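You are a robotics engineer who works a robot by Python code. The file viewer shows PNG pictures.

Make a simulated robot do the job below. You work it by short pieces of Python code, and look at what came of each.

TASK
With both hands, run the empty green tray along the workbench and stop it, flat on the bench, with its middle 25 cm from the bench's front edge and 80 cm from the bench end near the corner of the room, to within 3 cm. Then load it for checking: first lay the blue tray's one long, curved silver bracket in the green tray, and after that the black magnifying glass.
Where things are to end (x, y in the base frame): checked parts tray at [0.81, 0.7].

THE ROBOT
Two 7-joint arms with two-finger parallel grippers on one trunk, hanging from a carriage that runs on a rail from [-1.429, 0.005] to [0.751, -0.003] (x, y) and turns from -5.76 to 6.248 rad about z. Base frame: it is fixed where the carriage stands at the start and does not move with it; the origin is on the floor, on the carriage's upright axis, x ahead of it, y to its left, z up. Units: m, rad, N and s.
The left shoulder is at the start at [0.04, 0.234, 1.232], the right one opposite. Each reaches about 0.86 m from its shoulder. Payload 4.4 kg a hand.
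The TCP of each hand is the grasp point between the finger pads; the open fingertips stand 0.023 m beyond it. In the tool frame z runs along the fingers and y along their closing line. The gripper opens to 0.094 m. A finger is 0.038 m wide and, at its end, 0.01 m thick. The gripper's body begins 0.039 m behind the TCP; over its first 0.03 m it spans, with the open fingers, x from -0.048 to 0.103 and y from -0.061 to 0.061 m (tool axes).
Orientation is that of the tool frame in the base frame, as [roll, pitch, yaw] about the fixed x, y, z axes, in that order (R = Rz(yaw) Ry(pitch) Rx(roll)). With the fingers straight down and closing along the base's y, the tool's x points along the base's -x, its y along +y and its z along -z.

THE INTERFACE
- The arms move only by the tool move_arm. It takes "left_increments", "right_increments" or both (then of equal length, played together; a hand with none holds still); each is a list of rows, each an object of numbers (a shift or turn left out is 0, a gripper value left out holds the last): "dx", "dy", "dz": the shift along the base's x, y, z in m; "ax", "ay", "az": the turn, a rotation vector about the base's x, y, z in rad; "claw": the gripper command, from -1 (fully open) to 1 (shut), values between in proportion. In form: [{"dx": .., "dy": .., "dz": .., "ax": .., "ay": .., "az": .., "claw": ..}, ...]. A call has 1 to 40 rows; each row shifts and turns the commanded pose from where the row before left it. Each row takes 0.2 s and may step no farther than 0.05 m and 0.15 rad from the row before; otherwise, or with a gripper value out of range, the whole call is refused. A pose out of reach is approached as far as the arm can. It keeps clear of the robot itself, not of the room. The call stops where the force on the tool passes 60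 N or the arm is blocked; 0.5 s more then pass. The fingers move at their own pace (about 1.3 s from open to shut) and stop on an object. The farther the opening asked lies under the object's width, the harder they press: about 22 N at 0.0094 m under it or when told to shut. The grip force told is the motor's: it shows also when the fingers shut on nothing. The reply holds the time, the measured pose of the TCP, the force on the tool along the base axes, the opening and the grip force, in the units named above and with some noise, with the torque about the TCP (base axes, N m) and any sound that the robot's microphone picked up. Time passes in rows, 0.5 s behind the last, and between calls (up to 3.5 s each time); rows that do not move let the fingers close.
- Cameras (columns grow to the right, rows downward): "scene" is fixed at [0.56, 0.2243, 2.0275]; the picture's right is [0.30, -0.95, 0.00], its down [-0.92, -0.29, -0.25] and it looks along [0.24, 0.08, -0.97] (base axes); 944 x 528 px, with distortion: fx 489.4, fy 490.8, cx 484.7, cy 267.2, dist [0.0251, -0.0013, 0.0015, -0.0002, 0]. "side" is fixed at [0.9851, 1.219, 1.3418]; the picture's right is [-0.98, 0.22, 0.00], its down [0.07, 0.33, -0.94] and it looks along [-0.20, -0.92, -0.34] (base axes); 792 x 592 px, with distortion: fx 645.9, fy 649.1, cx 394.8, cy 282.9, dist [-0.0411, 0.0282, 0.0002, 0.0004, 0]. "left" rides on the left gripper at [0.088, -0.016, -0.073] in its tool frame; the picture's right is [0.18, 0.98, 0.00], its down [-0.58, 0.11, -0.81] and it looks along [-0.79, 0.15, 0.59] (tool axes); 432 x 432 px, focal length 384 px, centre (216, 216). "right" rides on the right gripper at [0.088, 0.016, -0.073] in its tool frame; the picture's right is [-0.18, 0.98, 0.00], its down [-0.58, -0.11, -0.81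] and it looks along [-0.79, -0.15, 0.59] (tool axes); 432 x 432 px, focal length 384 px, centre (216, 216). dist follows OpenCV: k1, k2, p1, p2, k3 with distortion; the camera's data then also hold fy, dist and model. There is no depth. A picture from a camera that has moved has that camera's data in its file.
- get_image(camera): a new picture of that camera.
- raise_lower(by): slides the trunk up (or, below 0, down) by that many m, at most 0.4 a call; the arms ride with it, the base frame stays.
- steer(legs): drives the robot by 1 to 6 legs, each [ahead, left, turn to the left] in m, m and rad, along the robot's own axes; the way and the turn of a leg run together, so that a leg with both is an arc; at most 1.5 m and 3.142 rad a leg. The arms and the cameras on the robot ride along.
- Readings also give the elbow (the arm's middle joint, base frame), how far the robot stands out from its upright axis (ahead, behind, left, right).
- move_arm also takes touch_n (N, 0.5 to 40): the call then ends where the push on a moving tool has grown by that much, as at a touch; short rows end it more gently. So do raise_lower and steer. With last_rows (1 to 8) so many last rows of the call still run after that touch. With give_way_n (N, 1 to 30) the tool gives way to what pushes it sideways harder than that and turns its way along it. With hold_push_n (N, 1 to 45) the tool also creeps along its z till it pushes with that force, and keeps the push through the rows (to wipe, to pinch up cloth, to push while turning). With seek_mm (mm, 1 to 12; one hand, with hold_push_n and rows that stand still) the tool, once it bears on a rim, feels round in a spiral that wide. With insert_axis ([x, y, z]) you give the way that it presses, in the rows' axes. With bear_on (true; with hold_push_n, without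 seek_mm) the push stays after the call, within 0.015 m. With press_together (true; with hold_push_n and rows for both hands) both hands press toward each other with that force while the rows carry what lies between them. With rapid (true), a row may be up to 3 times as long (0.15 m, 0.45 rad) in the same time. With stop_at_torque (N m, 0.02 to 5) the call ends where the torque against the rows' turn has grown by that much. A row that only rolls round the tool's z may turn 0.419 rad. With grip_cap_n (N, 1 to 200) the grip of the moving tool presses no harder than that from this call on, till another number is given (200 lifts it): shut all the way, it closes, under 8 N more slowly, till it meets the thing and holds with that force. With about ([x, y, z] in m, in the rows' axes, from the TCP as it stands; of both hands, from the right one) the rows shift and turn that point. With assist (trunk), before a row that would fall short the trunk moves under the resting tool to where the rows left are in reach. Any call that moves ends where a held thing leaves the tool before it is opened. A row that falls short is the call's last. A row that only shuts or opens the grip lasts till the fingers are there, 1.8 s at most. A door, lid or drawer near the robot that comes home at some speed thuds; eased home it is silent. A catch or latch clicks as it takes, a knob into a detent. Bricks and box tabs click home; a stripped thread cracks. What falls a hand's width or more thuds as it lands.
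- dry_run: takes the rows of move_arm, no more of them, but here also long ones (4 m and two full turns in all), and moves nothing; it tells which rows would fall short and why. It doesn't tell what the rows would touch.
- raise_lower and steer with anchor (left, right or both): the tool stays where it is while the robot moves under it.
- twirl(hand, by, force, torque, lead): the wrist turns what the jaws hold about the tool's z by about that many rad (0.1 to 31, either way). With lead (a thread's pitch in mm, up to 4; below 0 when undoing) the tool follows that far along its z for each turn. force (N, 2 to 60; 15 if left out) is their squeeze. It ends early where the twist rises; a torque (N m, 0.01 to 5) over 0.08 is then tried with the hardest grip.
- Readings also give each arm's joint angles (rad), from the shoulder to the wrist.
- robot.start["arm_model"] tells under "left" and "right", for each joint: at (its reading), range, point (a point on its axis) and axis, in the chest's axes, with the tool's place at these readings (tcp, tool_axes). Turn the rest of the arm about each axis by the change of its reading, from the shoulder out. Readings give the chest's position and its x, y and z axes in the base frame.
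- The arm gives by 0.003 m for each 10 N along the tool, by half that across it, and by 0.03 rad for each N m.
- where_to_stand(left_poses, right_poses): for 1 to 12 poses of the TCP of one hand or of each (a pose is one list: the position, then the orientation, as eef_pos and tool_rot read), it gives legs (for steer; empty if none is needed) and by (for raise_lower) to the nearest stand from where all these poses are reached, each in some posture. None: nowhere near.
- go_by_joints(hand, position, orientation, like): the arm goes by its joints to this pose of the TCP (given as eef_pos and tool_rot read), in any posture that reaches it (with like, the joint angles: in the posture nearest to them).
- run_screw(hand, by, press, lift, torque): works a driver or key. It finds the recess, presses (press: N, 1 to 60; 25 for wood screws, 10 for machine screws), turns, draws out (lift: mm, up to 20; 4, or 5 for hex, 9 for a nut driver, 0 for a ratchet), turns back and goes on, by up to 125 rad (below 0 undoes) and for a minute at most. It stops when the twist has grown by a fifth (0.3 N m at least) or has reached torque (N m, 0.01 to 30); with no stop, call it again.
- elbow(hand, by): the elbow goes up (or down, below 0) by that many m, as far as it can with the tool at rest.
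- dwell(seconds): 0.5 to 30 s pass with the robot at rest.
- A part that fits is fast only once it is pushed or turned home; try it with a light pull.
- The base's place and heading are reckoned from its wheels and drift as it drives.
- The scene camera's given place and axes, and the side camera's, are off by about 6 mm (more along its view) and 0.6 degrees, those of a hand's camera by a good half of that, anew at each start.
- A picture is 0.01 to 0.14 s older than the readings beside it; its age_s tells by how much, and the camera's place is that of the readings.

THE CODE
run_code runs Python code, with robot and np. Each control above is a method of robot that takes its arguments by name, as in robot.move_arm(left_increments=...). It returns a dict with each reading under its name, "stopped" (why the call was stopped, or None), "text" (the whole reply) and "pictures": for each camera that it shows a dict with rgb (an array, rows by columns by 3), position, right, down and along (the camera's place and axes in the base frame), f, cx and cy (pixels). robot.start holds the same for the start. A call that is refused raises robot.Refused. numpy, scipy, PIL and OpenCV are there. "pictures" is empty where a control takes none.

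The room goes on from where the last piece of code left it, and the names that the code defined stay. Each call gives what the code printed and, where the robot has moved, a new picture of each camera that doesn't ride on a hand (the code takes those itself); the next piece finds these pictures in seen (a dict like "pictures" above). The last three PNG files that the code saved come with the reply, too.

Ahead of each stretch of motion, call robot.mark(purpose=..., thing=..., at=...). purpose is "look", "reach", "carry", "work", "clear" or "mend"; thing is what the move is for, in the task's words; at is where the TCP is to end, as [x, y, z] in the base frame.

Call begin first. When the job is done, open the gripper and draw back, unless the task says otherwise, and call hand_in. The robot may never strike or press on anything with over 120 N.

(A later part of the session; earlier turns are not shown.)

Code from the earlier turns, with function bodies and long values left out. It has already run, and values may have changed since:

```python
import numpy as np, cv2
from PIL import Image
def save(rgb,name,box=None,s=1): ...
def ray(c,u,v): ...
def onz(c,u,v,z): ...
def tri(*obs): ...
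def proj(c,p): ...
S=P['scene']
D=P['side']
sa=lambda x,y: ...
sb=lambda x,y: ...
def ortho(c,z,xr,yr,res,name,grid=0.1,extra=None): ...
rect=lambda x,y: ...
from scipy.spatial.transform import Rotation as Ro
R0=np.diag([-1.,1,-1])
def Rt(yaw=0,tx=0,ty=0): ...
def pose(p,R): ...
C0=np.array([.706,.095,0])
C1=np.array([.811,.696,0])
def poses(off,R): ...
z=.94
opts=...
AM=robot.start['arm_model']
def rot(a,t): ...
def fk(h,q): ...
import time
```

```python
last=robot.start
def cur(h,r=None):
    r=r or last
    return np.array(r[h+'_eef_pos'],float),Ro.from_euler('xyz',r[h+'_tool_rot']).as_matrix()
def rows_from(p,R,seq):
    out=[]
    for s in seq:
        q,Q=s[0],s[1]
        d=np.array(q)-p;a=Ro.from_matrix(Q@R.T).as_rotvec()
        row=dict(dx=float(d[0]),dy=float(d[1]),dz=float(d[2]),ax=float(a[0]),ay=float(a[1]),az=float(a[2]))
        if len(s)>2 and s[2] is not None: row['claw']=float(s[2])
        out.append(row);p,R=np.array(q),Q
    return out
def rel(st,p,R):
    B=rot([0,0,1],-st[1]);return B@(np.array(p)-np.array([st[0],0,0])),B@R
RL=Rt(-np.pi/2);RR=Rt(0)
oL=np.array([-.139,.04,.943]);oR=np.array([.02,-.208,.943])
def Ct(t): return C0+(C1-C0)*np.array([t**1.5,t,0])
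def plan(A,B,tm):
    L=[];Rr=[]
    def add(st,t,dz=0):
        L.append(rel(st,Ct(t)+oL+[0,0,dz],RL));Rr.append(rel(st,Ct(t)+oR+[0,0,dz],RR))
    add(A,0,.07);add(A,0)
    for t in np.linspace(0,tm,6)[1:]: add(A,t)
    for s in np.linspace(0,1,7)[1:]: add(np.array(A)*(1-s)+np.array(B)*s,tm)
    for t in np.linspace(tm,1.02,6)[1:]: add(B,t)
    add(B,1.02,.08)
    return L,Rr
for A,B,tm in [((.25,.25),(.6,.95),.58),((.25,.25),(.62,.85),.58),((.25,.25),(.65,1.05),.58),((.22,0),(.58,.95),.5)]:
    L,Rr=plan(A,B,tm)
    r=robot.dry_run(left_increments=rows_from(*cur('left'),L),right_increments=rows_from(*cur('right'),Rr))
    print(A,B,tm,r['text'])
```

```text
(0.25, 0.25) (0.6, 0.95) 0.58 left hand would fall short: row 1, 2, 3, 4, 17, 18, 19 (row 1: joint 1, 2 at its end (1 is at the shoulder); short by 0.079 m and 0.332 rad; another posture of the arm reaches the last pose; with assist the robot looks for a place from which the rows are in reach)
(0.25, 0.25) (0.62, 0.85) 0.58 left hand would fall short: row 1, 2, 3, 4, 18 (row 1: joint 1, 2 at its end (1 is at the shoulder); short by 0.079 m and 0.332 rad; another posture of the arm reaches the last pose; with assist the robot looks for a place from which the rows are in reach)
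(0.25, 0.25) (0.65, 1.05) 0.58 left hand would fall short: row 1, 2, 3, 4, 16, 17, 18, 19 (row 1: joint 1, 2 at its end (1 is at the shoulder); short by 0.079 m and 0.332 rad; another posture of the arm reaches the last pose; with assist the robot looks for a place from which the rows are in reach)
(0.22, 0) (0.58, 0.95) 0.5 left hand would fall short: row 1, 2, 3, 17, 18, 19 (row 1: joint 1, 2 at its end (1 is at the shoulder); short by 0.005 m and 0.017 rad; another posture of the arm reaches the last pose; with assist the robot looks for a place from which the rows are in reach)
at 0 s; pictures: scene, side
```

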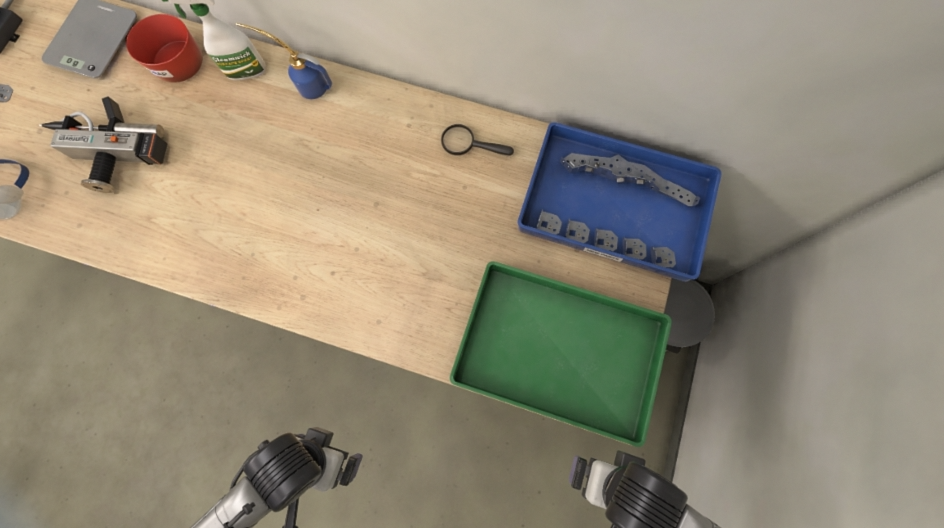

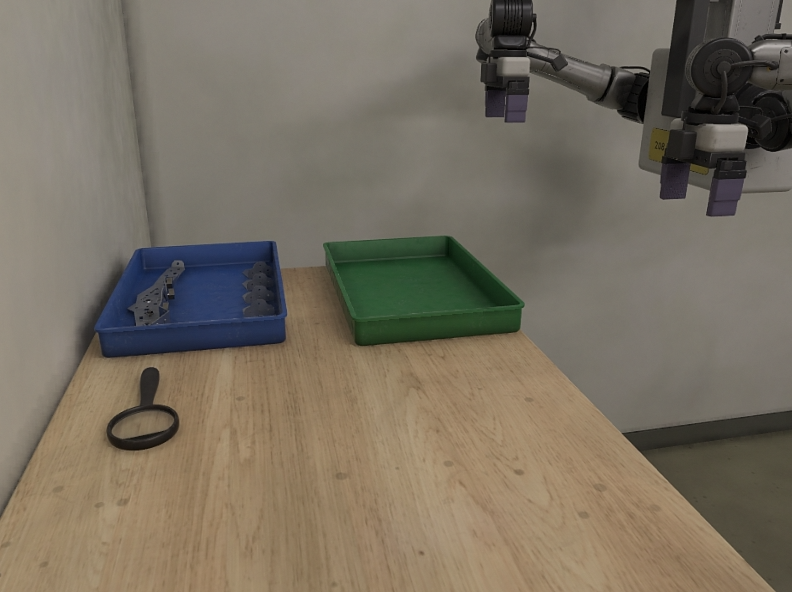

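```python
pl,Rl=cur('left')
for A,B,tm in [((.25,.25),(.62,.9),.58),((.22,0),(.62,.9),.5)]:
  L,Rr=plan(A,B,tm)
  print(L[0][0])
  for via in [(.385,.44,1.02),(.44,.42,1.05),(.45,.46,1.1),(.33,.4,1.02),(.42,.45,1.02),(.47,.35,1.08)]:
    r=robot.dry_run(left_increments=rows_from(pl,Rl,[(np.array(via),Rt(-.4))]+L))
    print(A,via,r['text'][:200])
```

```text
[0.3405 0.0524 1.013 ]
(0.25, 0.25) (0.385, 0.44, 1.02) left hand would fall short: row 2, 3, 4, 5, 19, 20 (row 2: joint 1, 2 at its end (1 is at the shoulder); short by 0.088 m and 0.314 rad; another posture of the arm reaches the last pose; with assist t
(0.25, 0.25) (0.44, 0.42, 1.05) left hand would fall short: row 2, 3, 4, 5, 19, 20 (row 2: joint 1, 2 at its end (1 is at the shoulder); short by 0.087 m and 0.314 rad; another posture of the arm reaches the last pose; with assist t
(0.25, 0.25) (0.45, 0.46, 1.1) left hand would fall short: row 2, 3, 4, 5, 19, 20 (row 2: joint 1, 2 at its end (1 is at the shoulder); short by 0.083 m and 0.262 rad; another posture of the arm reaches the last pose; with assist t
(0.25, 0.25) (0.33, 0.4, 1.02) left hand would fall short: row 2, 3, 4, 5, 19, 20 (row 2: joint 1, 2 at its end (1 is at the shoulder); short by 0.087 m and 0.349 rad; another posture of the arm reaches the last pose; with assist t
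(0.25, 0.25) (0.42, 0.45, 1.02) left hand would fall short: row 2, 3, 4, 5, 19, 20 (row 2: joint 1, 2 at its end (1 is at the shoulder); short by 0.089 m and 0.314 rad; another posture of the arm reaches the last pose; with assist t
(0.25, 0.25) (0.47, 0.35, 1.08) left hand would fall short: row 2, 3, 4, 5, 19, 20 (row 2: joint 1, 2 at its end (1 is at the shoulder); short by 0.088 m and 0.367 rad; another posture of the arm reaches the last pose; with assist t
[0.347 0.135 1.013]
(0.22, 0) (0.385, 0.44, 1.02) left hand would fall short: row 2, 3, 4, 19, 20 (row 2: joint 1, 2 at its end (1 is at the shoulder); short by 0.006 m and 0.017 rad; another posture of the arm reaches the last pose; with assist the 
(0.22, 0) (0.44, 0.42, 1.05) left hand would fall short: row 2, 3, 4, 19, 20 (row 2: joint 1, 2 at its end (1 is at the shoulder); short by 0.006 m and 0.017 rad; another posture of the arm reaches the last pose; with assist the 
(0.22, 0) (0.45, 0.46, 1.1) left hand would fall short: row 2, 3, 4, 19, 20 (row 2: joint 1, 2 at its end (1 is at the shoulder); short by 0.005 m and 0.017 rad; another posture of the arm reaches the last pose; with assist the 
(0.22, 0) (0.33, 0.4, 1.02) left hand would fall short: row 2, 3, 4, 19, 20 (row 2: joint 1, 2 at its end (1 is at the shoulder); short by 0.005 m and 0.017 rad; another posture of the arm reaches the last pose; with assist the 
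(0.22, 0) (0.42, 0.45, 1.02) left hand would fall short: row 2, 3, 4, 19, 20 (row 2: joint 1, 2 at its end (1 is at the shoulder); short by 0.006 m and 0.017 rad; another posture of the arm reaches the last pose; with assist the 
(0.22, 0) (0.47, 0.35, 1.08) left hand would fall short: row 2, 3, 4, 19, 20 (row 2: joint 1, 2 at its end (1 is at the shoulder); short by 0.005 m and 0.017 rad; another posture of the arm reaches the last pose; with assist the
at 0 s; pictures: scene, side
```

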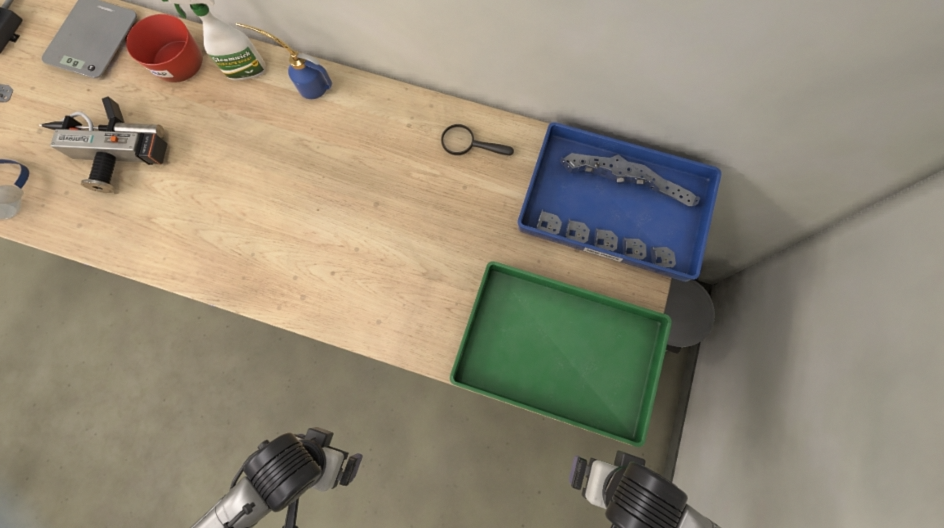

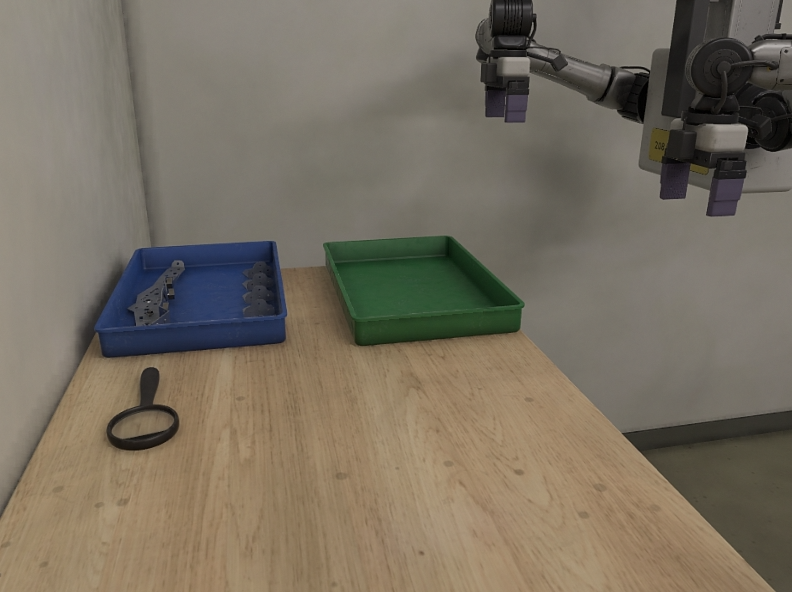

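```python
from scipy.optimize import least_squares
def ik(h,p,R,q0,ez=None,w=.01):
    lo,hi=np.array(AM[h]['range']).T
    def f(q):
        a,B,pts,_=fk(h,q)
        e=[a-p,.3*Ro.from_matrix(B@R.T).as_rotvec(),w*.1*(q-q0)]
        if ez is not None: e.append([.05*(pts[3][2]-ez)])
        return np.concatenate(e)
    s=least_squares(f,np.clip(q0,lo+1e-3,hi-1e-3),bounds=(lo,hi))
    return s.x,np.linalg.norm(s.fun[:6])
CH=np.array([0,0,1.233])
qL0=np.array(AM['left']['at']);qR0=np.array(AM['right']['at'])
for A,B,tm in [((.25,.25),(.62,.9),.58),((.21,0),(.62,.9),.47)]:
    L,Rr=plan(A,B,tm)
    for h,seq,q in (('left',L,np.array([1.7,.8,1.6,2.1,1.4,-1.5,0])),('right',Rr,qR0)):
        print(h,A)
        for i,(p,R) in enumerate(seq):
            q,e=ik(h,p-CH,R,q,ez=.03)
            if i==0 and h=='left':
                qq=q.copy()
            if i%2==0: print(i,q.round(2),round(e,4),fk(h,q)[2][3].round(2))
    for s in np.linspace(0,1,6):
        a,Bm,pts,_=fk('left',qL0*(1-s)+qq*s);print(a+CH,Bm[:,2],pts[3]+CH)
```

```text
left (0.25, 0.25)
0 [ 2.21 -0.4   2.57  2.46  1.63  1.03 -0.45] 0.2284 [0.34 0.1  0.19]
2 [ 1.98 -0.4   2.57  2.22  1.7   0.96 -0.35] 0.1694 [0.37 0.1  0.12]
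4 [ 2.   -0.4   2.57  2.08  1.56  0.76 -0.15] 0.0497 [0.37 0.1  0.12]
6 [ 1.74 -0.4   2.18  1.85  1.55  1.01 -0.07] 0.0001 [0.39 0.11 0.04]
8 [ 1.95 -0.4   2.48  2.04  1.55  0.75 -0.35] 0.0003 [0.38 0.11 0.11]
10 [ 2.01 -0.4   2.57  2.16  1.65  0.7  -0.7 ] 0.0067 [0.37 0.1  0.12]
12 [ 2.01 -0.4   2.57  2.23  1.73  0.7  -1.02] 0.0043 [0.37 0.1  0.12]
14 [ 1.83 -0.4   2.31  1.88  1.5   0.9  -0.69] 0.0002 [0.39 0.11 0.07]
16 [ 1.7  -0.26  2.16  1.43  1.34  1.04 -0.4 ] 0.0 [0.41 0.16 0.03]
18 [ 1.69 -0.21  1.93  1.21  1.34  1.3  -0.28] 0.0 [0.41 0.18 0.03]
right (0.25, 0.25)
0 [ 1.73  0.9  -1.95  2.13 -1.62  1.3  -1.68] 0.0 [ 0.29 -0.51  0.03]
2 [ 1.72  0.62 -2.15  1.97 -1.66  1.07 -1.55] 0.0 [ 0.36 -0.43  0.03]
4 [ 1.69  0.25 -2.11  1.64 -1.47  1.06 -1.56] 0.0 [ 0.41 -0.3   0.03]
6 [ 1.7  -0.2  -2.28  1.07 -1.04  1.02 -1.83] 0.0 [ 0.4  -0.14  0.03]
8 [ 1.69  0.12 -2.09  1.68 -1.49  1.06 -1.16] 0.0 [ 0.41 -0.25  0.03]
10 [ 1.69  0.18 -2.09  2.03 -1.69  1.08 -0.6 ] 0.0 [ 0.41 -0.27  0.03]
12 [ 1.69  0.05 -2.09  2.2  -1.79  1.09 -0.07] 0.0 [ 0.41 -0.23  0.03]
14 [ 1.69  0.01 -2.06  1.84 -1.58  1.07 -0.43] 0.0 [ 0.41 -0.21  0.03]
16 [ 1.7  -0.14 -2.12  1.4  -1.32  1.04 -0.8 ] 0.0 [ 0.41 -0.16  0.03]
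18 [ 1.68 -0.15 -1.9   1.18 -1.33  1.3  -0.96] 0.0 [ 0.4  -0.15  0.03]
[0.3863 0.4606 1.1626] [ 0.0001  0.     -1.    ] [0.0878 0.594  1.3311]
[0.3629 0.42   1.4594] [ 0.8639 -0.5015 -0.0467] [0.0769 0.6063 1.1938]
[0.046 0.535 1.553] [ 0.0004 -0.2261  0.9741] [0.1877 0.5538 1.101 ]
[-0.0932  0.6382  1.243 ] [-0.9089  0.3492  0.2278] [0.3393 0.439  1.134 ]
[0.1346 0.5256 0.9818] [-0.4729  0.2705 -0.8386] [0.4104 0.2784 1.2785]
[0.3231 0.2554 1.0165] [ 0.029  -0.3353 -0.9417] [0.3371 0.1038 1.4224]
left (0.21, 0)
0 [ 2.21 -0.4   2.57  2.35  1.55  0.93 -0.06] 0.1558 [0.34 0.1  0.19]
2 [ 1.99 -0.4   2.57  2.25  1.73  0.86 -0.14] 0.1055 [0.37 0.1  0.12]
4 [ 2.01 -0.4   2.57  2.24  1.74  0.7  -0.13] 0.0056 [0.37 0.1  0.12]
6 [ 1.7  -0.35  2.11  2.06  1.7   1.07 -0.14] 0.0 [0.4  0.13 0.03]
8 [ 1.97 -0.4   2.51  2.25  1.76  0.75 -0.47] 0.0003 [0.37 0.11 0.11]
10 [ 2.   -0.4   2.57  2.36  1.87  0.77 -0.91] 0.0294 [0.37 0.1  0.12]
12 [ 1.99 -0.4   2.57  2.41  1.94  0.8  -1.29] 0.0321 [0.37 0.1  0.12]
14 [ 1.92 -0.4   2.43  2.02  1.55  0.8  -0.8 ] 0.0002 [0.38 0.11 0.1 ]
16 [ 1.7  -0.29  2.15  1.5   1.38  1.05 -0.45] 0.0 [0.41 0.15 0.03]
18 [ 1.69 -0.21  1.93  1.21  1.34  1.3  -0.28] 0.0 [0.41 0.18 0.03]
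right (0.21, 0)
0 [ 1.69  0.52 -1.89  1.76 -1.52  1.29 -1.93] 0.0 [ 0.38 -0.4   0.03]
2 [ 1.7   0.3  -2.12  1.63 -1.47  1.05 -1.87] 0.0 [ 0.4  -0.32  0.03]
4 [ 1.7  -0.01 -2.15  1.35 -1.29  1.04 -1.89] 0.0 [ 0.41 -0.2   0.03]
6 [ 1.68 -0.4  -2.37  0.86 -0.86  1.05 -2.12] 0.0001 [ 0.38 -0.07  0.02]
8 [ 1.69  0.1  -2.09  1.72 -1.51  1.06 -1.27] 0.0 [ 0.41 -0.24  0.03]
10 [ 1.69  0.22 -2.11  2.19 -1.78  1.08 -0.56] 0.0 [ 0.41 -0.29  0.03]
12 [ 1.7   0.02 -2.14  2.39 -1.92  1.1   0.18] 0.0 [ 0.41 -0.21  0.03]
14 [ 1.69  0.03 -2.07  1.98 -1.66  1.07 -0.3 ] 0.0 [ 0.41 -0.22  0.03]
16 [ 1.69 -0.11 -2.1   1.47 -1.37  1.05 -0.75] 0.0 [ 0.41 -0.17  0.03]
18 [ 1.68 -0.15 -1.9   1.18 -1.33  1.3  -0.96] 0.0 [ 0.4  -0.15  0.03]
[0.3863 0.4606 1.1626] [ 0.0001  0.     -1.    ] [0.0878 0.594  1.3311]
[0.367  0.4308 1.4589] [ 0.8773 -0.4764 -0.0586] [0.0769 0.6063 1.1938]
[0.0578 0.5553 1.5546] [ 0.0518 -0.1867  0.981 ] [0.1877 0.5538 1.101 ]
[-0.0776  0.6666  1.2474] [-0.8697  0.4075  0.2786] [0.3393 0.439  1.134 ]
[0.1567 0.5554 0.9821] [-0.4783  0.354  -0.8037] [0.4104 0.2784 1.2784]
[0.3547 0.2729 1.0131] [ 0.0041 -0.2387 -0.9711] [0.3372 0.1038 1.4223]
at 0 s; pictures: none, as the robot has not moved
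```

```python
for A,B,tm in [((.25,.25),(.62,.9),.58)]:
    L,Rr=plan(A,B,tm)
    for h,seq,q in (('left',L,np.array([1.7,.8,-1.9,2.1,1.6,-1.3,0])),):
        print(h,A)
        for i,(p,R) in enumerate(seq):
            q,e=ik(h,p-CH,R,q,ez=.03)
            if i==0 and h=='left':
                qq=q.copy()
            if i%2==0: print(i,q.round(2),round(e,4),fk(h,q)[2][3].round(2))
    for s in np.linspace(0,1,9):
        a,Bm,pts,_=fk('left',qL0*(1-s)+qq*s);print(a+CH,Bm[:,2],pts[3]+CH)
```

```text
left (0.25, 0.25)
0 [ 1.68  0.43 -1.88  2.27  1.48 -1.31  0.01] 0.0 [0.39 0.36 0.03]
2 [ 1.71  0.54 -2.17  2.24  1.33 -1.09 -0.1 ] 0.0 [0.37 0.4  0.03]
4 [ 1.76  0.89 -2.23  2.13  1.39 -1.08 -0.57] 0.0 [0.29 0.51 0.03]
6 [ 1.82  1.06 -2.28  1.85  1.55 -1.07 -1.07] 0.0 [0.24 0.55 0.03]
8 [ 1.81  1.04 -2.27  2.04  1.45 -1.08 -1.05] 0.0 [0.25 0.54 0.03]
10 [ 1.81  1.04 -2.29  2.17  1.37 -1.08 -1.12] 0.0 [0.25 0.55 0.03]
12 [ 1.83  1.09 -2.33  2.24  1.33 -1.09 -1.31] 0.0 [0.23 0.55 0.03]
14 [ 1.8   1.02 -2.26  1.88  1.54 -1.07 -1.65] 0.0 [0.26 0.54 0.03]
16 [ 1.76  0.86 -2.27  1.43  1.8  -1.04 -2.  ] 0.0 [0.3  0.5  0.03]
18 [ 1.74  0.83 -2.03  1.21  1.8  -1.3  -2.15] 0.0 [0.31 0.49 0.03]
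[0.3863 0.4606 1.1626] [ 0.0001  0.     -1.    ] [0.0878 0.594  1.3311]
[0.373  0.4591 1.111 ] [ 0.0105 -0.1425 -0.9897] [0.0693 0.6075 1.267 ]
[0.3765 0.4191 1.0627] [ 0.0082 -0.2846 -0.9586] [0.0808 0.6067 1.2018]
[0.3894 0.3492 1.0307] [-0.0179 -0.3974 -0.9175] [0.1199 0.5917 1.1482]
[0.3994 0.263  1.0187] [-0.0666 -0.4564 -0.8873] [0.179  0.5636 1.1168]
[0.3962 0.1765 1.0208] [-0.1195 -0.4454 -0.8873] [0.2472 0.5244 1.1139]
[0.3786 0.1053 1.0253] [-0.1447 -0.3594 -0.9219] [0.3124 0.4762 1.1405]
[0.3551 0.0617 1.0228] [-0.1103 -0.2051 -0.9725] [0.3634 0.4216 1.1927]
[0.3405 0.0524 1.013 ] [-0. -0. -1.] [0.3918 0.3631 1.263 ]
at 0 s; pictures: none, as the robot has not moved
```

```python
def show(r):
    global last
    last=r
    print('stopped:',r['stopped'],'t',r['time'],'base',r['robot x, y, heading'],'chest',r['chest position'])
    for h in ('left','right'):
        print(h,r[h+'_eef_pos'],r[h+'_tool_rot'],'F',r[h+'_wrist_force'],'T',r[h+'_torque'],'gap',r[h+'_finger_gap'],r[h+'_grasp_force'],'\n   q',r[h+'_joint angles'],'elb',r[h+'_elbow'])
def arc(d,phi,th):
    k=(phi/2)/np.sin(phi/2) if abs(phi)>1e-6 else 1
    a=-th-phi/2-0.0037
    return [float(d*k*np.cos(a)),float(d*k*np.sin(a)),float(phi)]
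robot.mark(purpose='reach',thing='green tray',at=[0.726,-0.113,0.943])
r=robot.steer(legs=[arc(.24,.25,.002)]);print(r['text']);last=r
```

```text
time: 2.1
left_eef_pos: [0.4949, 0.5431, 1.162]
left_tool_rot: [-3.141, 0.0, -2.883]
left_wrist_force: [0.2, 0.5, 0.2]
left_torque: [0.0, 0.0, 0.01]
left_finger_gap: 0.0941
left_grasp_force: 0.0
left_joint angles: [-0.173, 1.833, 0.258, 2.033, 1.838, -1.525, 0.513]
left_elbow: [0.1752, 0.5974, 1.3306]
right_eef_pos: [0.7164, 0.1434, 1.2364]
right_tool_rot: [3.139, 0.0, -2.885]
right_wrist_force: [0.6, -0.5, 0.1]
right_torque: [0.03, -0.01, 0.02]
right_finger_gap: 0.0941
right_grasp_force: 0.0
right_joint angles: [1.887, 0.229, -1.527, 1.532, -1.267, 1.693, -1.812]
right_elbow: [0.692, -0.1796, 1.3495]
trunk travel left (down, up): [-0.369, 0.401]
robot x, y, heading: [0.2365, 0.0023, 0.257]
stands out: [0.547, 0.094, 0.672, 0.352]
chest position: [0.238, -0.0003, 1.2331]
chest axes: [[0.9672, 0.2541, 0.0003], [-0.2541, 0.9672, 0.0001], [-0.0003, -0.0002, 1.0]]
at 2 s; pictures: scene, side
```

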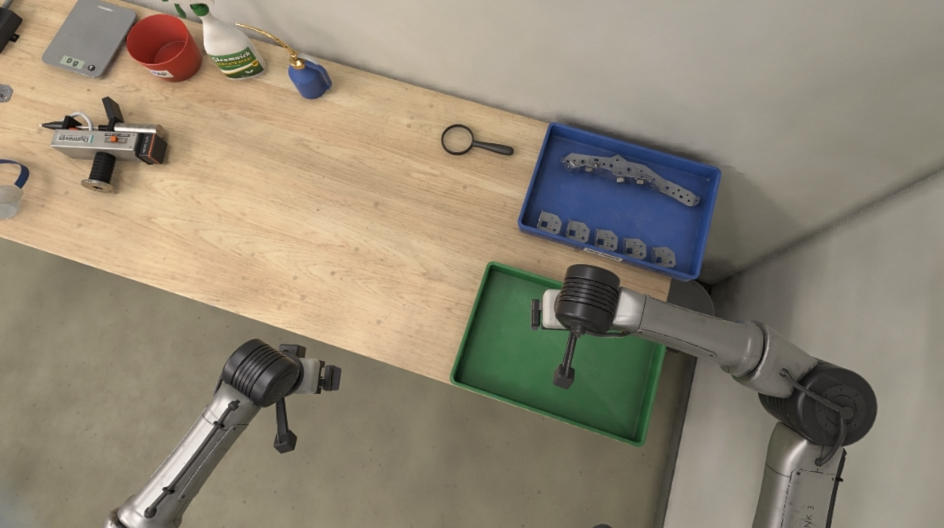

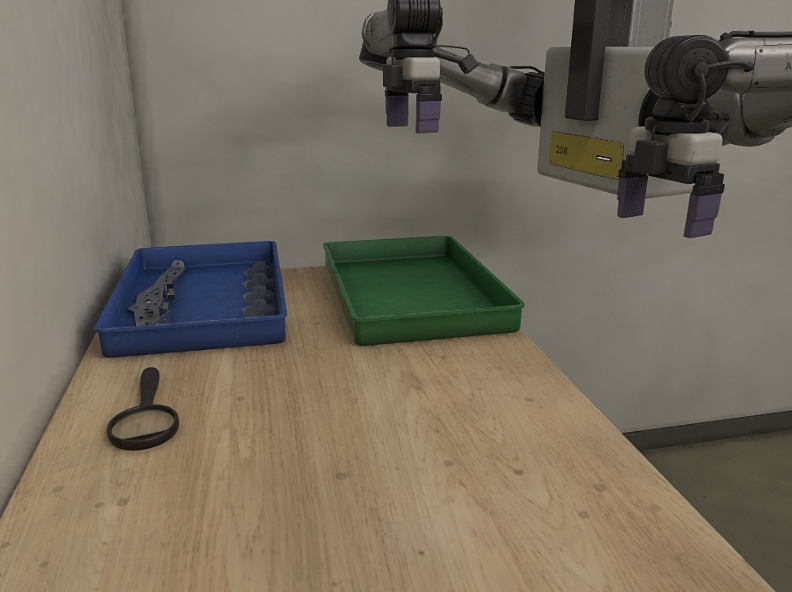

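```python
from scipy.interpolate import BSpline
from scipy.spatial.transform import Slerp
def img(c): return robot.get_image(camera=c)['pictures'][c]
def claw(g): return float(np.clip(1-2*g/0.094,-1,1))
def curve(pts):
    pts=np.array(pts,float);k=min(2,len(pts)-1);n=len(pts)
    kn=np.r_[[0]*k,np.linspace(0,1,n-k+1),[1]*k]
    c=BSpline(kn,pts,k)(np.linspace(0,1,400))
    s=np.r_[0,np.cumsum(np.linalg.norm(np.diff(c,axis=0),axis=1))]
    return c,s
def ease(n,ramp=3):
    w=np.array([min(1,(i+.7)/ramp,(n-i-.3)/ramp) for i in range(n)]);return np.cumsum(w)/w.sum()
def path(h,via,R=None,g=None,v=.04,w=.13,n=None,rs=(0,1),p0=None):
    p,Rc=cur(h)
    if p0 is not None: p=np.array(p0,float)
    R=Rc if R is None else R
    c,s=curve([p]+[np.array(x,float) for x in via])
    rv=Ro.from_matrix(R@Rc.T).as_rotvec()
    fr=lambda e:np.clip((e-rs[0])/(rs[1]-rs[0]),0,1)
    if n is None:
        n=1
        while np.diff(np.r_[0,ease(n)]).max()*s[-1]>v or np.diff(np.r_[0,fr(ease(n))]).max()*np.linalg.norm(rv)>w: n+=1
    seq=[(np.array([np.interp(e*s[-1],s,c[:,i]) for i in range(3)]),Ro.from_rotvec(rv*fr(e)).as_matrix()@Rc,None if g is None else claw(g)) for e in ease(n)]
    return rows_from(p,Rc,seq)
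Ra=img('right')
rows=path('right',[[.724,-.09,1.14],[.726,-.112,1.02]],RR,g=.055)
d=robot.dry_run(right_increments=rows);print(len(rows),d['text'])
robot.mark(purpose='reach',thing='green tray',at=[0.726,-0.112,0.943])
r=robot.move_arm(right_increments=rows);show(r)
pL=np.array([.567,.135,1.025])
p_,R_=rel((.238,.257),pL,RL)
ql,e=ik('left',p_-CH,R_,np.array([1.7,.45,-1.9,2.2,1.5,-1.3,0]),ez=.03);print(ql,e)
if r['stopped'] is None:
    robot.mark(purpose='reach',thing='green tray',at=[0.567,0.135,0.943])
    r=robot.go_by_joints(hand='left',position=pL.tolist(),orientation=pose(pL,RL)[3:],like=ql.tolist());show(r)
Lb=img('left');Rb=img('right')
save(Lb['rgb'],'l.png',None,2);save(Rb['rgb'],'r.png',None,2);save(Ra['rgb'],'ra.png',None,2)
```

```text
12 every row is in reach
stopped: None t 4.9 base [0.237, 0.0023, 0.257] chest [0.237, 0.0004, 1.2312]
left [0.4951, 0.5429, 1.1619] [-3.141, 0.0, -2.883] F [-0.1, -0.1, 0.4] T [-0.02, -0.01, 0.01] gap 0.0941 0.0 
   q [-0.171, 1.834, 0.258, 2.032, 1.84, -1.527, 0.513] elb [0.1752, 0.5974, 1.3306]
right [0.7244, -0.1135, 1.021] [-3.138, -0.002, -3.138] F [-0.4, -0.9, -0.8] T [0.0, 0.02, -0.02] gap 0.0547 0.1 
   q [1.593, 0.929, -1.751, 2.096, -1.639, 1.429, -1.716] elb [0.6488, -0.4252, 1.2324]
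[ 1.6789  0.4284 -1.8318  2.2285  1.5167 -1.34   -0.0342] 4.5942930842633064e-07
stopped: None t 9.3 base [0.237, 0.0023, 0.257] chest [0.2387, -0.0015, 1.232]
left [0.5678, 0.1351, 1.024] [3.141, 0.002, 1.573] F [-0.4, 0.3, 0.4] T [-0.04, -0.01, -0.01] gap 0.0941 0.1 
   q [1.653, 0.436, -1.805, 2.229, 1.508, -1.367, -0.037] elb [0.5239, 0.4507, 1.2525]
right [0.7245, -0.1134, 1.0211] [-3.138, -0.002, -3.138] F [0.0, -0.2, -0.1] T [-0.03, 0.0, 0.03] gap 0.0547 0.2 
   q [1.585, 0.93, -1.742, 2.096, -1.644, 1.433, -1.717] elb [0.6493, -0.4249, 1.2273]
at 9 s; pictures: scene, side, l.png, r.png, ra.png
```

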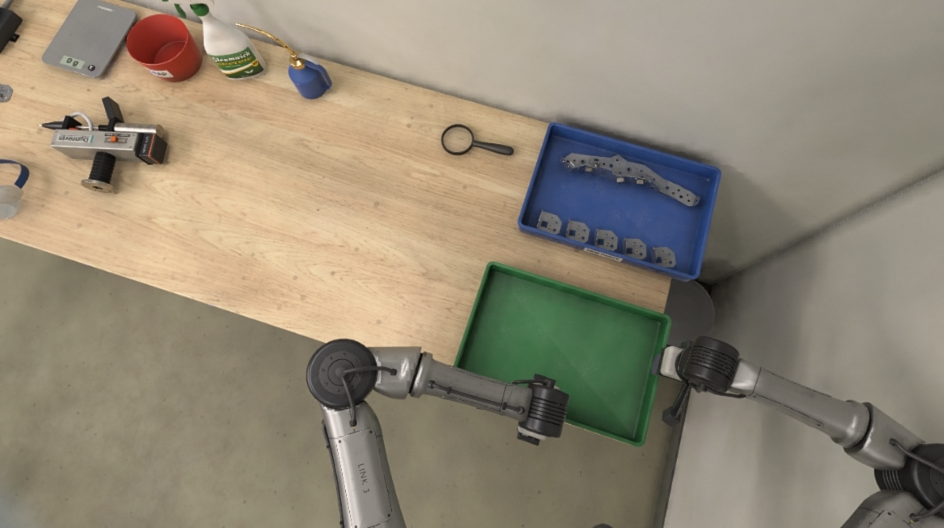

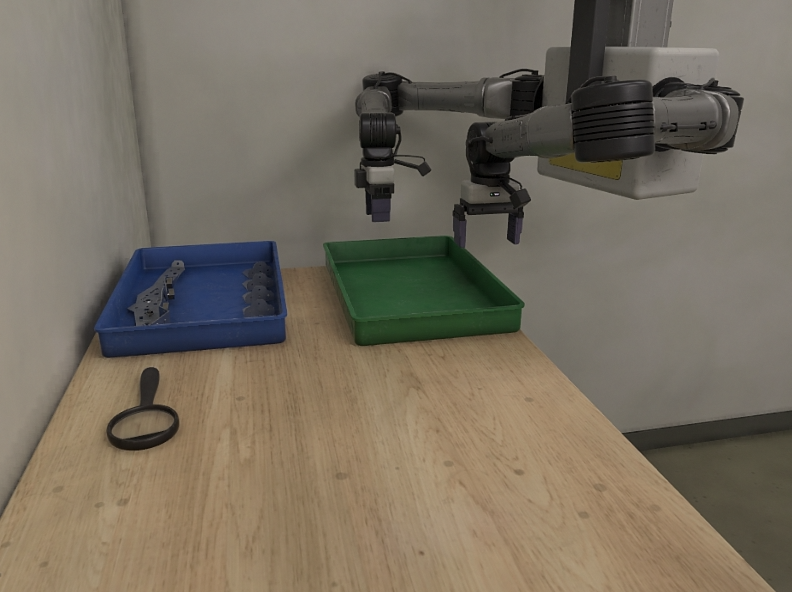

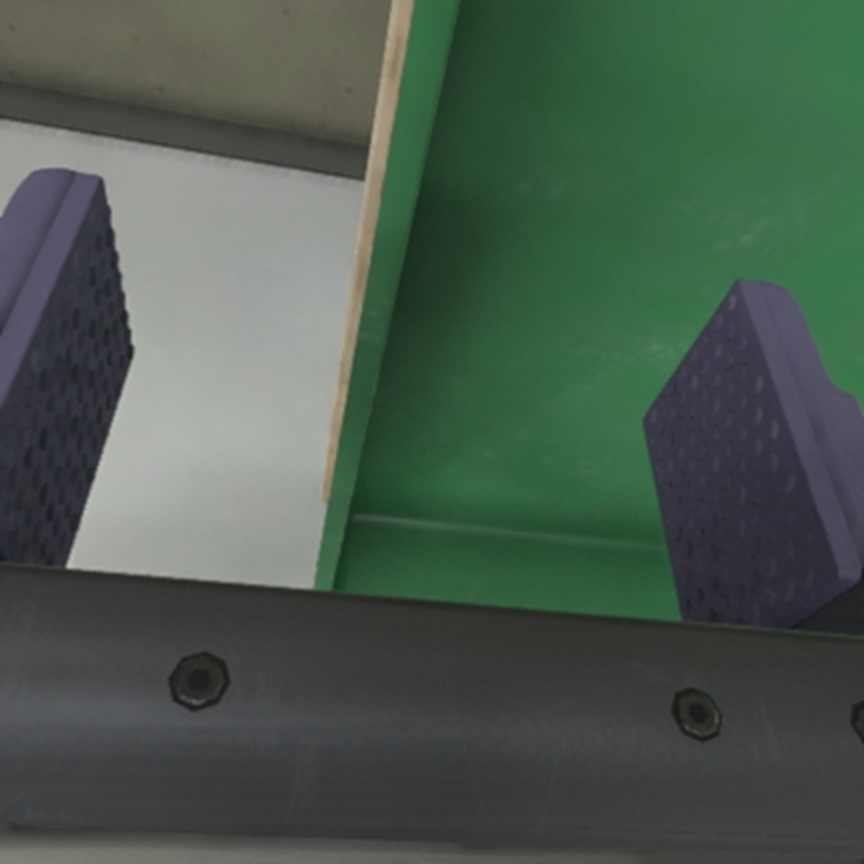

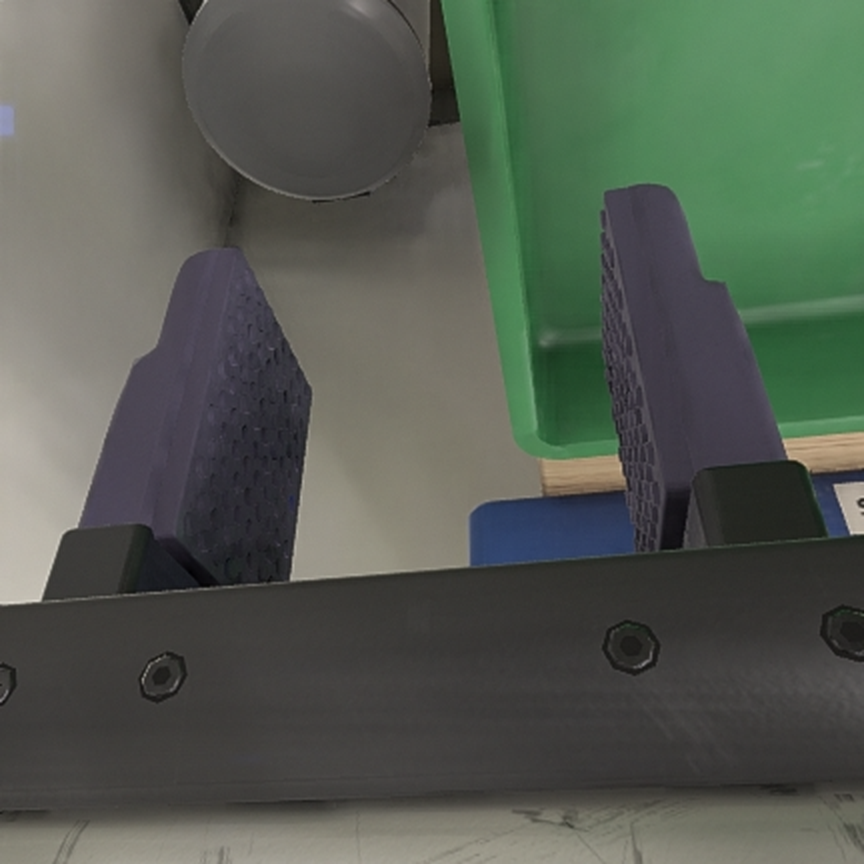

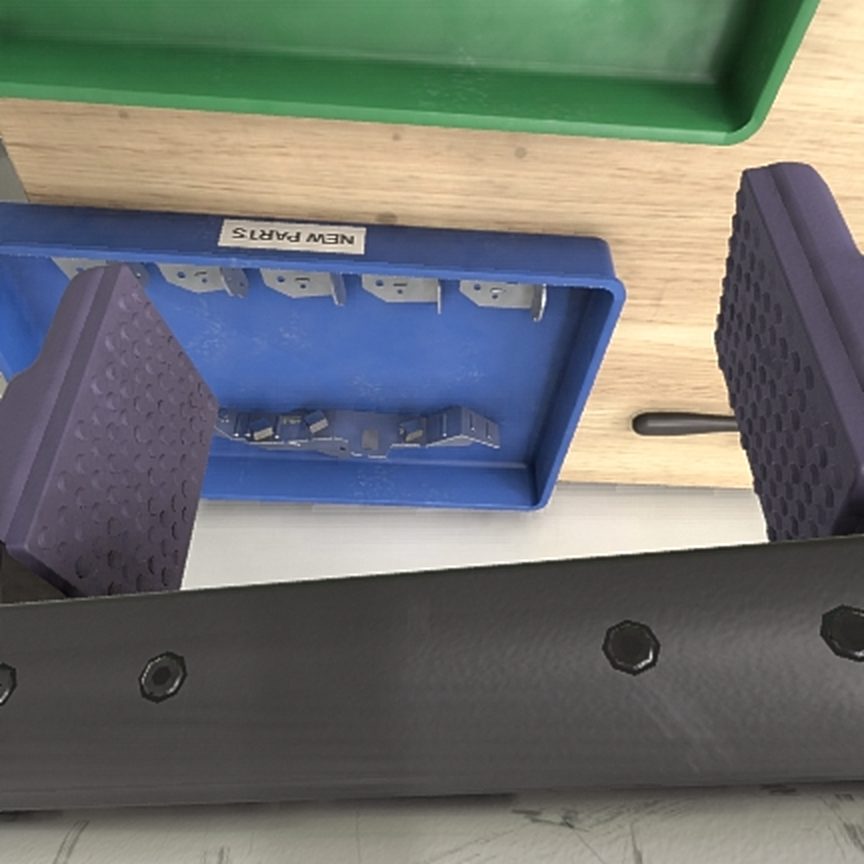

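```python
for h,c,g in (('left',Lb,.0941),('right',Rb,.0547)):
    p,R=cur(h)
    pts=[p+R@np.array([x,y*g/2,.023]) for y in (-1,1) for x in (.019,-.019)]
    print(h,(proj(c,pts)*2).round(0).tolist())
for u,v in [(414,0),(460,0),(364,300),(395,300),(314,588),(334,588)]: print('L',onz(Lb,u/2,v/2,.951))
for u,v in [(392,0),(322,497)]: print('L bench',onz(Lb,u/2,v/2,.9))
for u,v in [(441,0),(492,0),(484,250),(519,250),(514,435),(538,435),(580,457),(580,441)]: print('R',onz(Rb,u/2,v/2,.951))
print('R bench',onz(Rb,542/2,480/2,.9))
print('Ra',onz(Ra,745/2,146/2,.951),onz(Ra,629/2,280/2,.951),onz(Ra,548/2,510/2,.951),onz(Ra,632/2,424/2,.912))
```

```text
left [[130.0, 127.0], [158.0, 320.0], [763.0, 228.0], [660.0, 383.0]]
right [[223.0, 227.0], [303.0, 385.0], [588.0, 169.0], [593.0, 349.0]]
L [0.5592 0.1549 0.951 ]
L [0.5674 0.1565 0.951 ]
L [0.5589 0.0787 0.951 ]
L [0.5668 0.0802 0.951 ]
L [ 0.5572 -0.1013  0.951 ]
L [ 0.566  -0.0996  0.951 ]
L bench [0.5571 0.1309 0.9   ]
L bench [ 0.5569 -0.1074  0.9   ]
R [ 0.7    -0.1062  0.951 ]
R [ 0.7016 -0.0974  0.951 ]
R [ 0.7571 -0.1059  0.951 ]
R [ 0.7586 -0.0978  0.951 ]
R [ 0.832  -0.1061  0.951 ]
R [ 0.8333 -0.0987  0.951 ]
R [ 0.8479 -0.0862  0.951 ]
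R [ 0.8389 -0.0859  0.951 ]
R bench [ 0.9399 -0.1005  0.9   ]
Ra [0.8491 0.3159 0.951 ] [0.9451 0.2814 0.951 ] [1.226  0.2854 0.951 ] [1.1423 0.3458 0.912 ]
at 9 s; pictures: none, as the robot has not moved
```

```python
gL=np.array([.566,.135,.942]);gR=np.array([.725,-.1035,.942])
a=path('left',[gL],RL,g=.04,n=5);b=path('right',[gR],RR,g=.04,n=5)
a.append(dict(claw=1));b.append(dict(claw=1))
robot.mark(purpose='reach',thing='green tray',at=gL.tolist())
r=robot.move_arm(left_increments=a,right_increments=b);show(r)
Lc=img('left');Rc=img('right')
save(np.hstack([Lc['rgb'],Rc['rgb']]),'l.png',None,1.8)
```

```text
stopped: None t 11.6 base [0.237, 0.0023, 0.257] chest [0.2387, -0.0014, 1.232]
left [0.5655, 0.1355, 0.9409] [3.142, 0.0, 1.567] F [2.4, -1.4, -0.7] T [-0.06, 0.01, -0.1] gap 0.0041 21.8 
   q [1.515, 0.408, -1.929, 2.169, 1.307, -1.288, -0.021] elb [0.5295, 0.4435, 1.2023]
right [0.7253, -0.1011, 0.9403] [3.139, 0.001, 3.139] F [-1.3, 4.1, -0.3] T [-0.07, 0.01, -0.12] gap 0.0041 22.1 
   q [1.454, 0.873, -1.817, 2.026, -1.794, 1.306, -1.688] elb [0.6559, -0.4083, 1.1965]
at 12 s; pictures: scene, side, l.png
```

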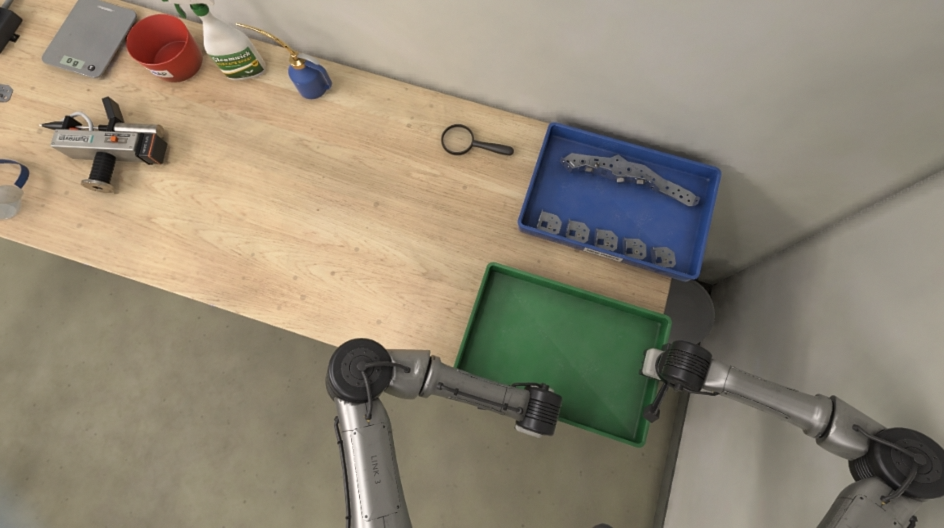

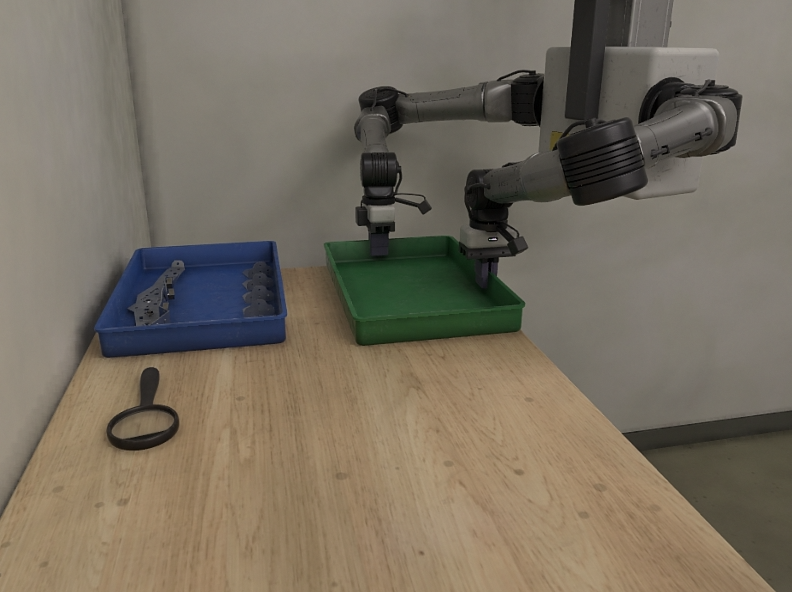

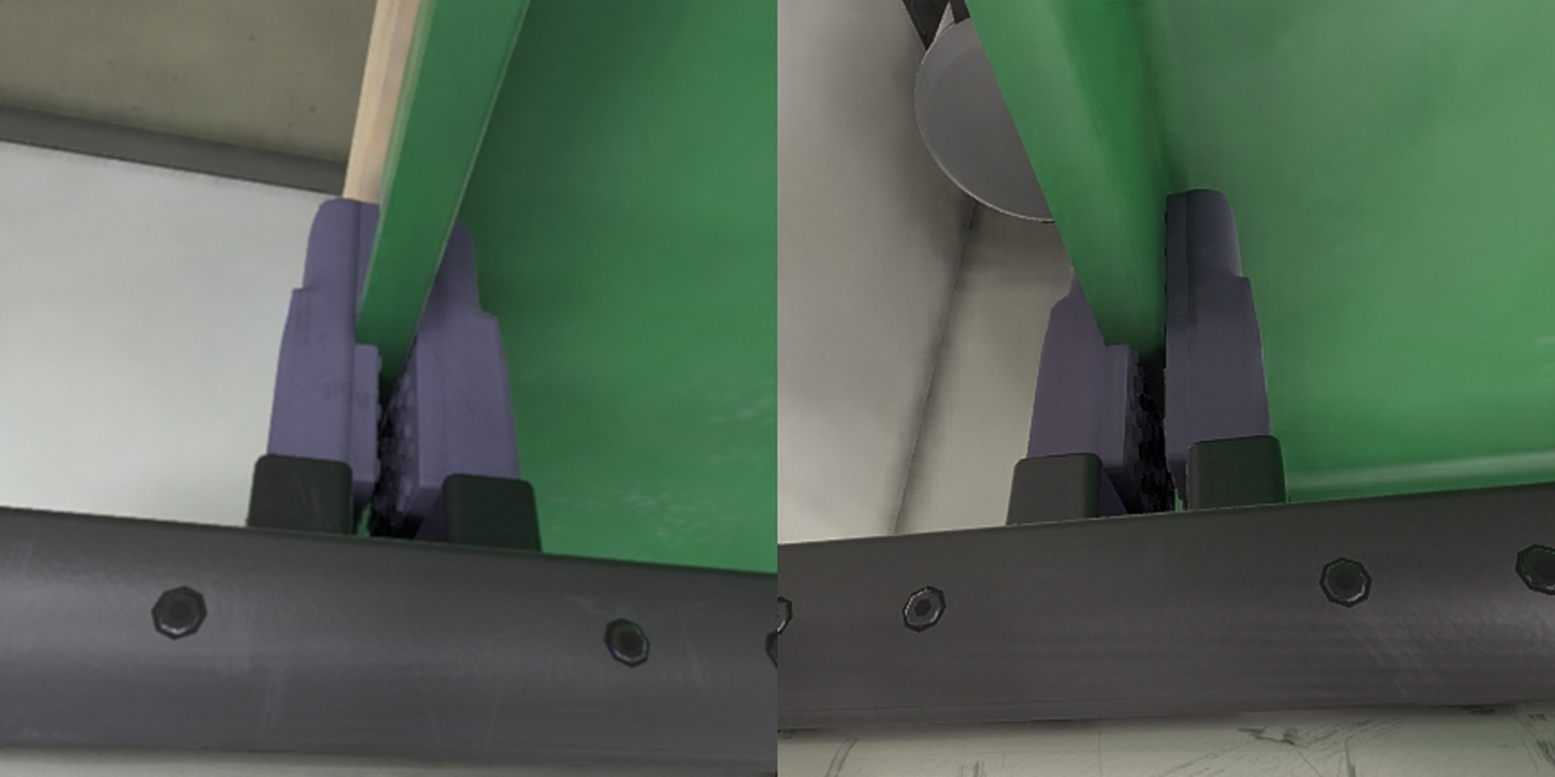

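```python
def equiv(st,p,R):
    x,y,th=last['robot x, y, heading']
    q,Q=rel(st,p,R);B=rot([0,0,1],th);return B@q+[x,0,0],B@Q
pl,Rl=cur('left');pr,Rr_=cur('right')
d1=np.array([.048,.345,0]);d2=np.array([.108,.595,0])
A=np.array([.237,.257])
for B in [(.62,.9),(.62,.8),(.6,.75),(.65,.9)]:
    B=np.array(B)
    def sq(p,R): return [(p+d1*s,R) for s in (.25,.5,.75,1)]+[equiv(A+(B-A)*s,p+d1,R) for s in np.linspace(0,1,7)[1:]]+[equiv(B,p+d1+(d2-d1)*s,R) for s in (.25,.5,.75,1.04)]+[equiv(B,p+d2+[0,0,.06],R)]
    print(B,robot.dry_run(left_increments=rows_from(pl,Rl,sq(pl,Rl)),right_increments=rows_from(pr,Rr_,sq(pr,Rr_)))['text'])
def slide(d,n): return [dict(dx=float(d[0]*e),dy=float(d[1]*e),dz=float(d[2]*e)) for e in np.diff(np.r_[0,ease(n,4)])]
rows=slide(d1,16)
t=robot.dry_run(left_increments=rows,right_increments=rows)['text'];print(t)
if 'every row' in t:
    robot.mark(purpose='work',thing='green tray',at=(pl+d2).tolist())
    r=robot.move_arm(left_increments=rows,right_increments=rows);show(r)
```

```text
[0.62 0.9 ] every row is in reach
[0.62 0.8 ] every row is in reach
[0.6  0.75] every row is in reach
[0.65 0.9 ] every row is in reach
every row is in reach
stopped: None t 15.2 base [0.237, 0.0023, 0.257] chest [0.2384, -0.0017, 1.2321]
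left [0.6126, 0.479, 0.9414] [3.141, 0.009, 1.569] F [0.9, -3.0, -2.2] T [-0.3, -0.03, -0.04] gap 0.0041 22.1 
   q [1.618, 1.077, -2.004, 1.812, 1.504, -1.182, -1.089] elb [0.3314, 0.5961, 1.2295]
right [0.7738, 0.2417, 0.941] [3.139, -0.002, 3.141] F [-1.4, 3.2, -0.4] T [-0.13, 0.14, 0.02] gap 0.0041 22.2 
   q [1.401, -0.091, -1.7, 0.977, -1.648, 1.382, -1.796] elb [0.6714, -0.0649, 1.1669]
at 15 s; pictures: scene, side
```

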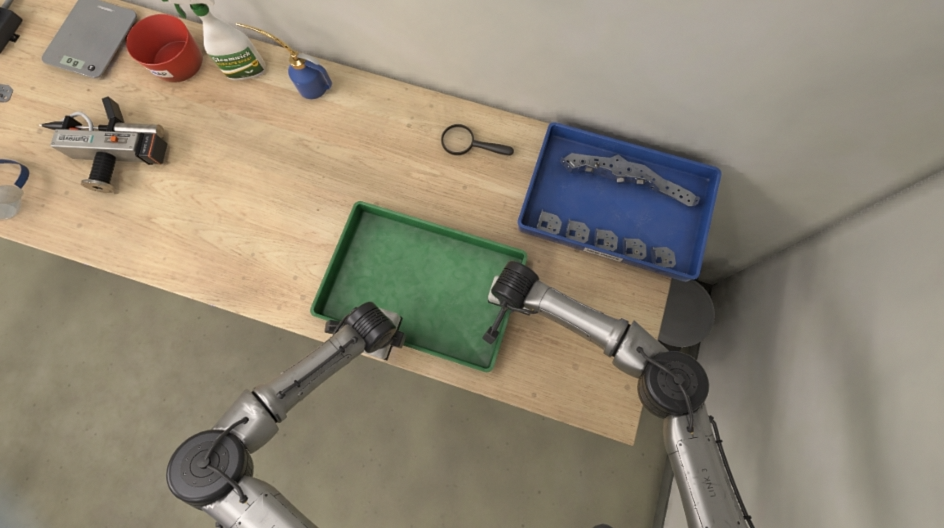

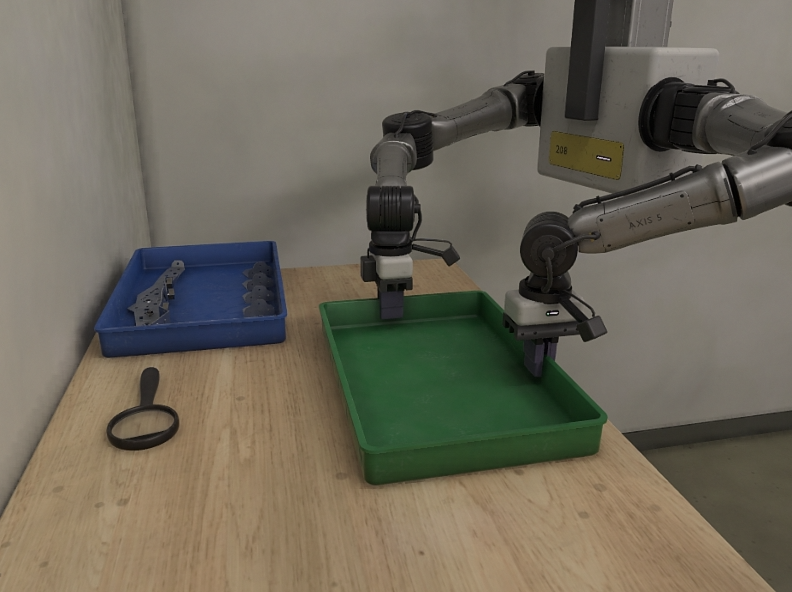

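```python
pl1,Rl1=cur('left');pr1,Rr1=cur('right')
B=np.array([.585,.82]);dd=d2-d1
def sq(p,R): return [equiv(A+(B-A)*s,p,R) for s in np.linspace(0,1,7)[1:]]+[equiv(B,p+dd*s,R) for s in (.25,.5,.75,1.04)]+[equiv(B,p+dd+[0,0,.08],R)]
RB=Rt(np.pi/2)
sr=sq(pr1,Rr1)
t=robot.dry_run(left_increments=rows_from(pl1,Rl1,sq(pl1,Rl1)),right_increments=rows_from(pr1,Rr1,sr))['text'];print(t)
sr2=sr+[equiv(B,[1.0,.1,1.06],Rt(.6)),equiv(B,[1.18,.05,1.03],RB),equiv(B,[1.18,.05,.93],RB),equiv(B,[1.18,.05,1.03],RB),equiv(B,[1.1,.15,1.05],Rt(1.2)),equiv((.585,1.65),[.86,.7,1.03],RB),equiv((.585,1.65),[.86,.7,.93],RB)]
print(robot.dry_run(right_increments=rows_from(pr1,Rr1,sr2))['text'])
if 'every row' in t:
    robot.mark(purpose='work',thing='green tray',at=(pl+d2).tolist())
    r=robot.steer(legs=[arc(B[0]-A[0],B[1]-A[1],A[1])],anchor='both');show(r);print(r['text'][-400:])
```

```text
every row is in reach
right hand would fall short: row 13, 14, 15 (row 13: joint 7 at its end (1 is at the shoulder); short by 0.022 m and 0.105 rad; another posture of the arm reaches the last pose; with assist the robot looks for a place from which the rows are in reach)
stopped: None t 23.0 base [0.588, -0.0025, 0.834] chest [0.5893, -0.003, 1.2325]
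left [0.6086, 0.4795, 0.9419] [-3.14, 0.001, 1.586] F [2.1, -2.8, 0.0] T [0.15, 0.16, 0.06] gap 0.0041 22.0 
   q [1.648, 1.161, -2.094, 2.248, 1.302, -1.204, -1.262] elb [0.3122, 0.5384, 1.2287]
right [0.7726, 0.2446, 0.9413] [-3.141, -0.001, -3.129] F [-2.7, 1.9, 1.1] T [-0.08, 0.04, 0.07] gap 0.0041 22.2 
   q [1.353, 0.206, -1.784, 2.129, -1.888, 1.47, -0.36] elb [1.0665, 0.11, 1.1455]
: 0.0041
right_grasp_force: 22.2
right_joint angles: [1.353, 0.206, -1.784, 2.129, -1.888, 1.47, -0.36]
right_elbow: [1.0665, 0.11, 1.1455]
trunk travel left (down, up): [-0.369, 0.401]
robot x, y, heading: [0.588, -0.0025, 0.834]
stands out: [0.478, 0.094, 0.643, 0.354]
chest position: [0.5893, -0.003, 1.2325]
chest axes: [[0.6709, 0.7416, -0.0001], [-0.7416, 0.6709, -0.0001], [0.0, 0.0001, 1.0]]
at 23 s; pictures: scene, side
```

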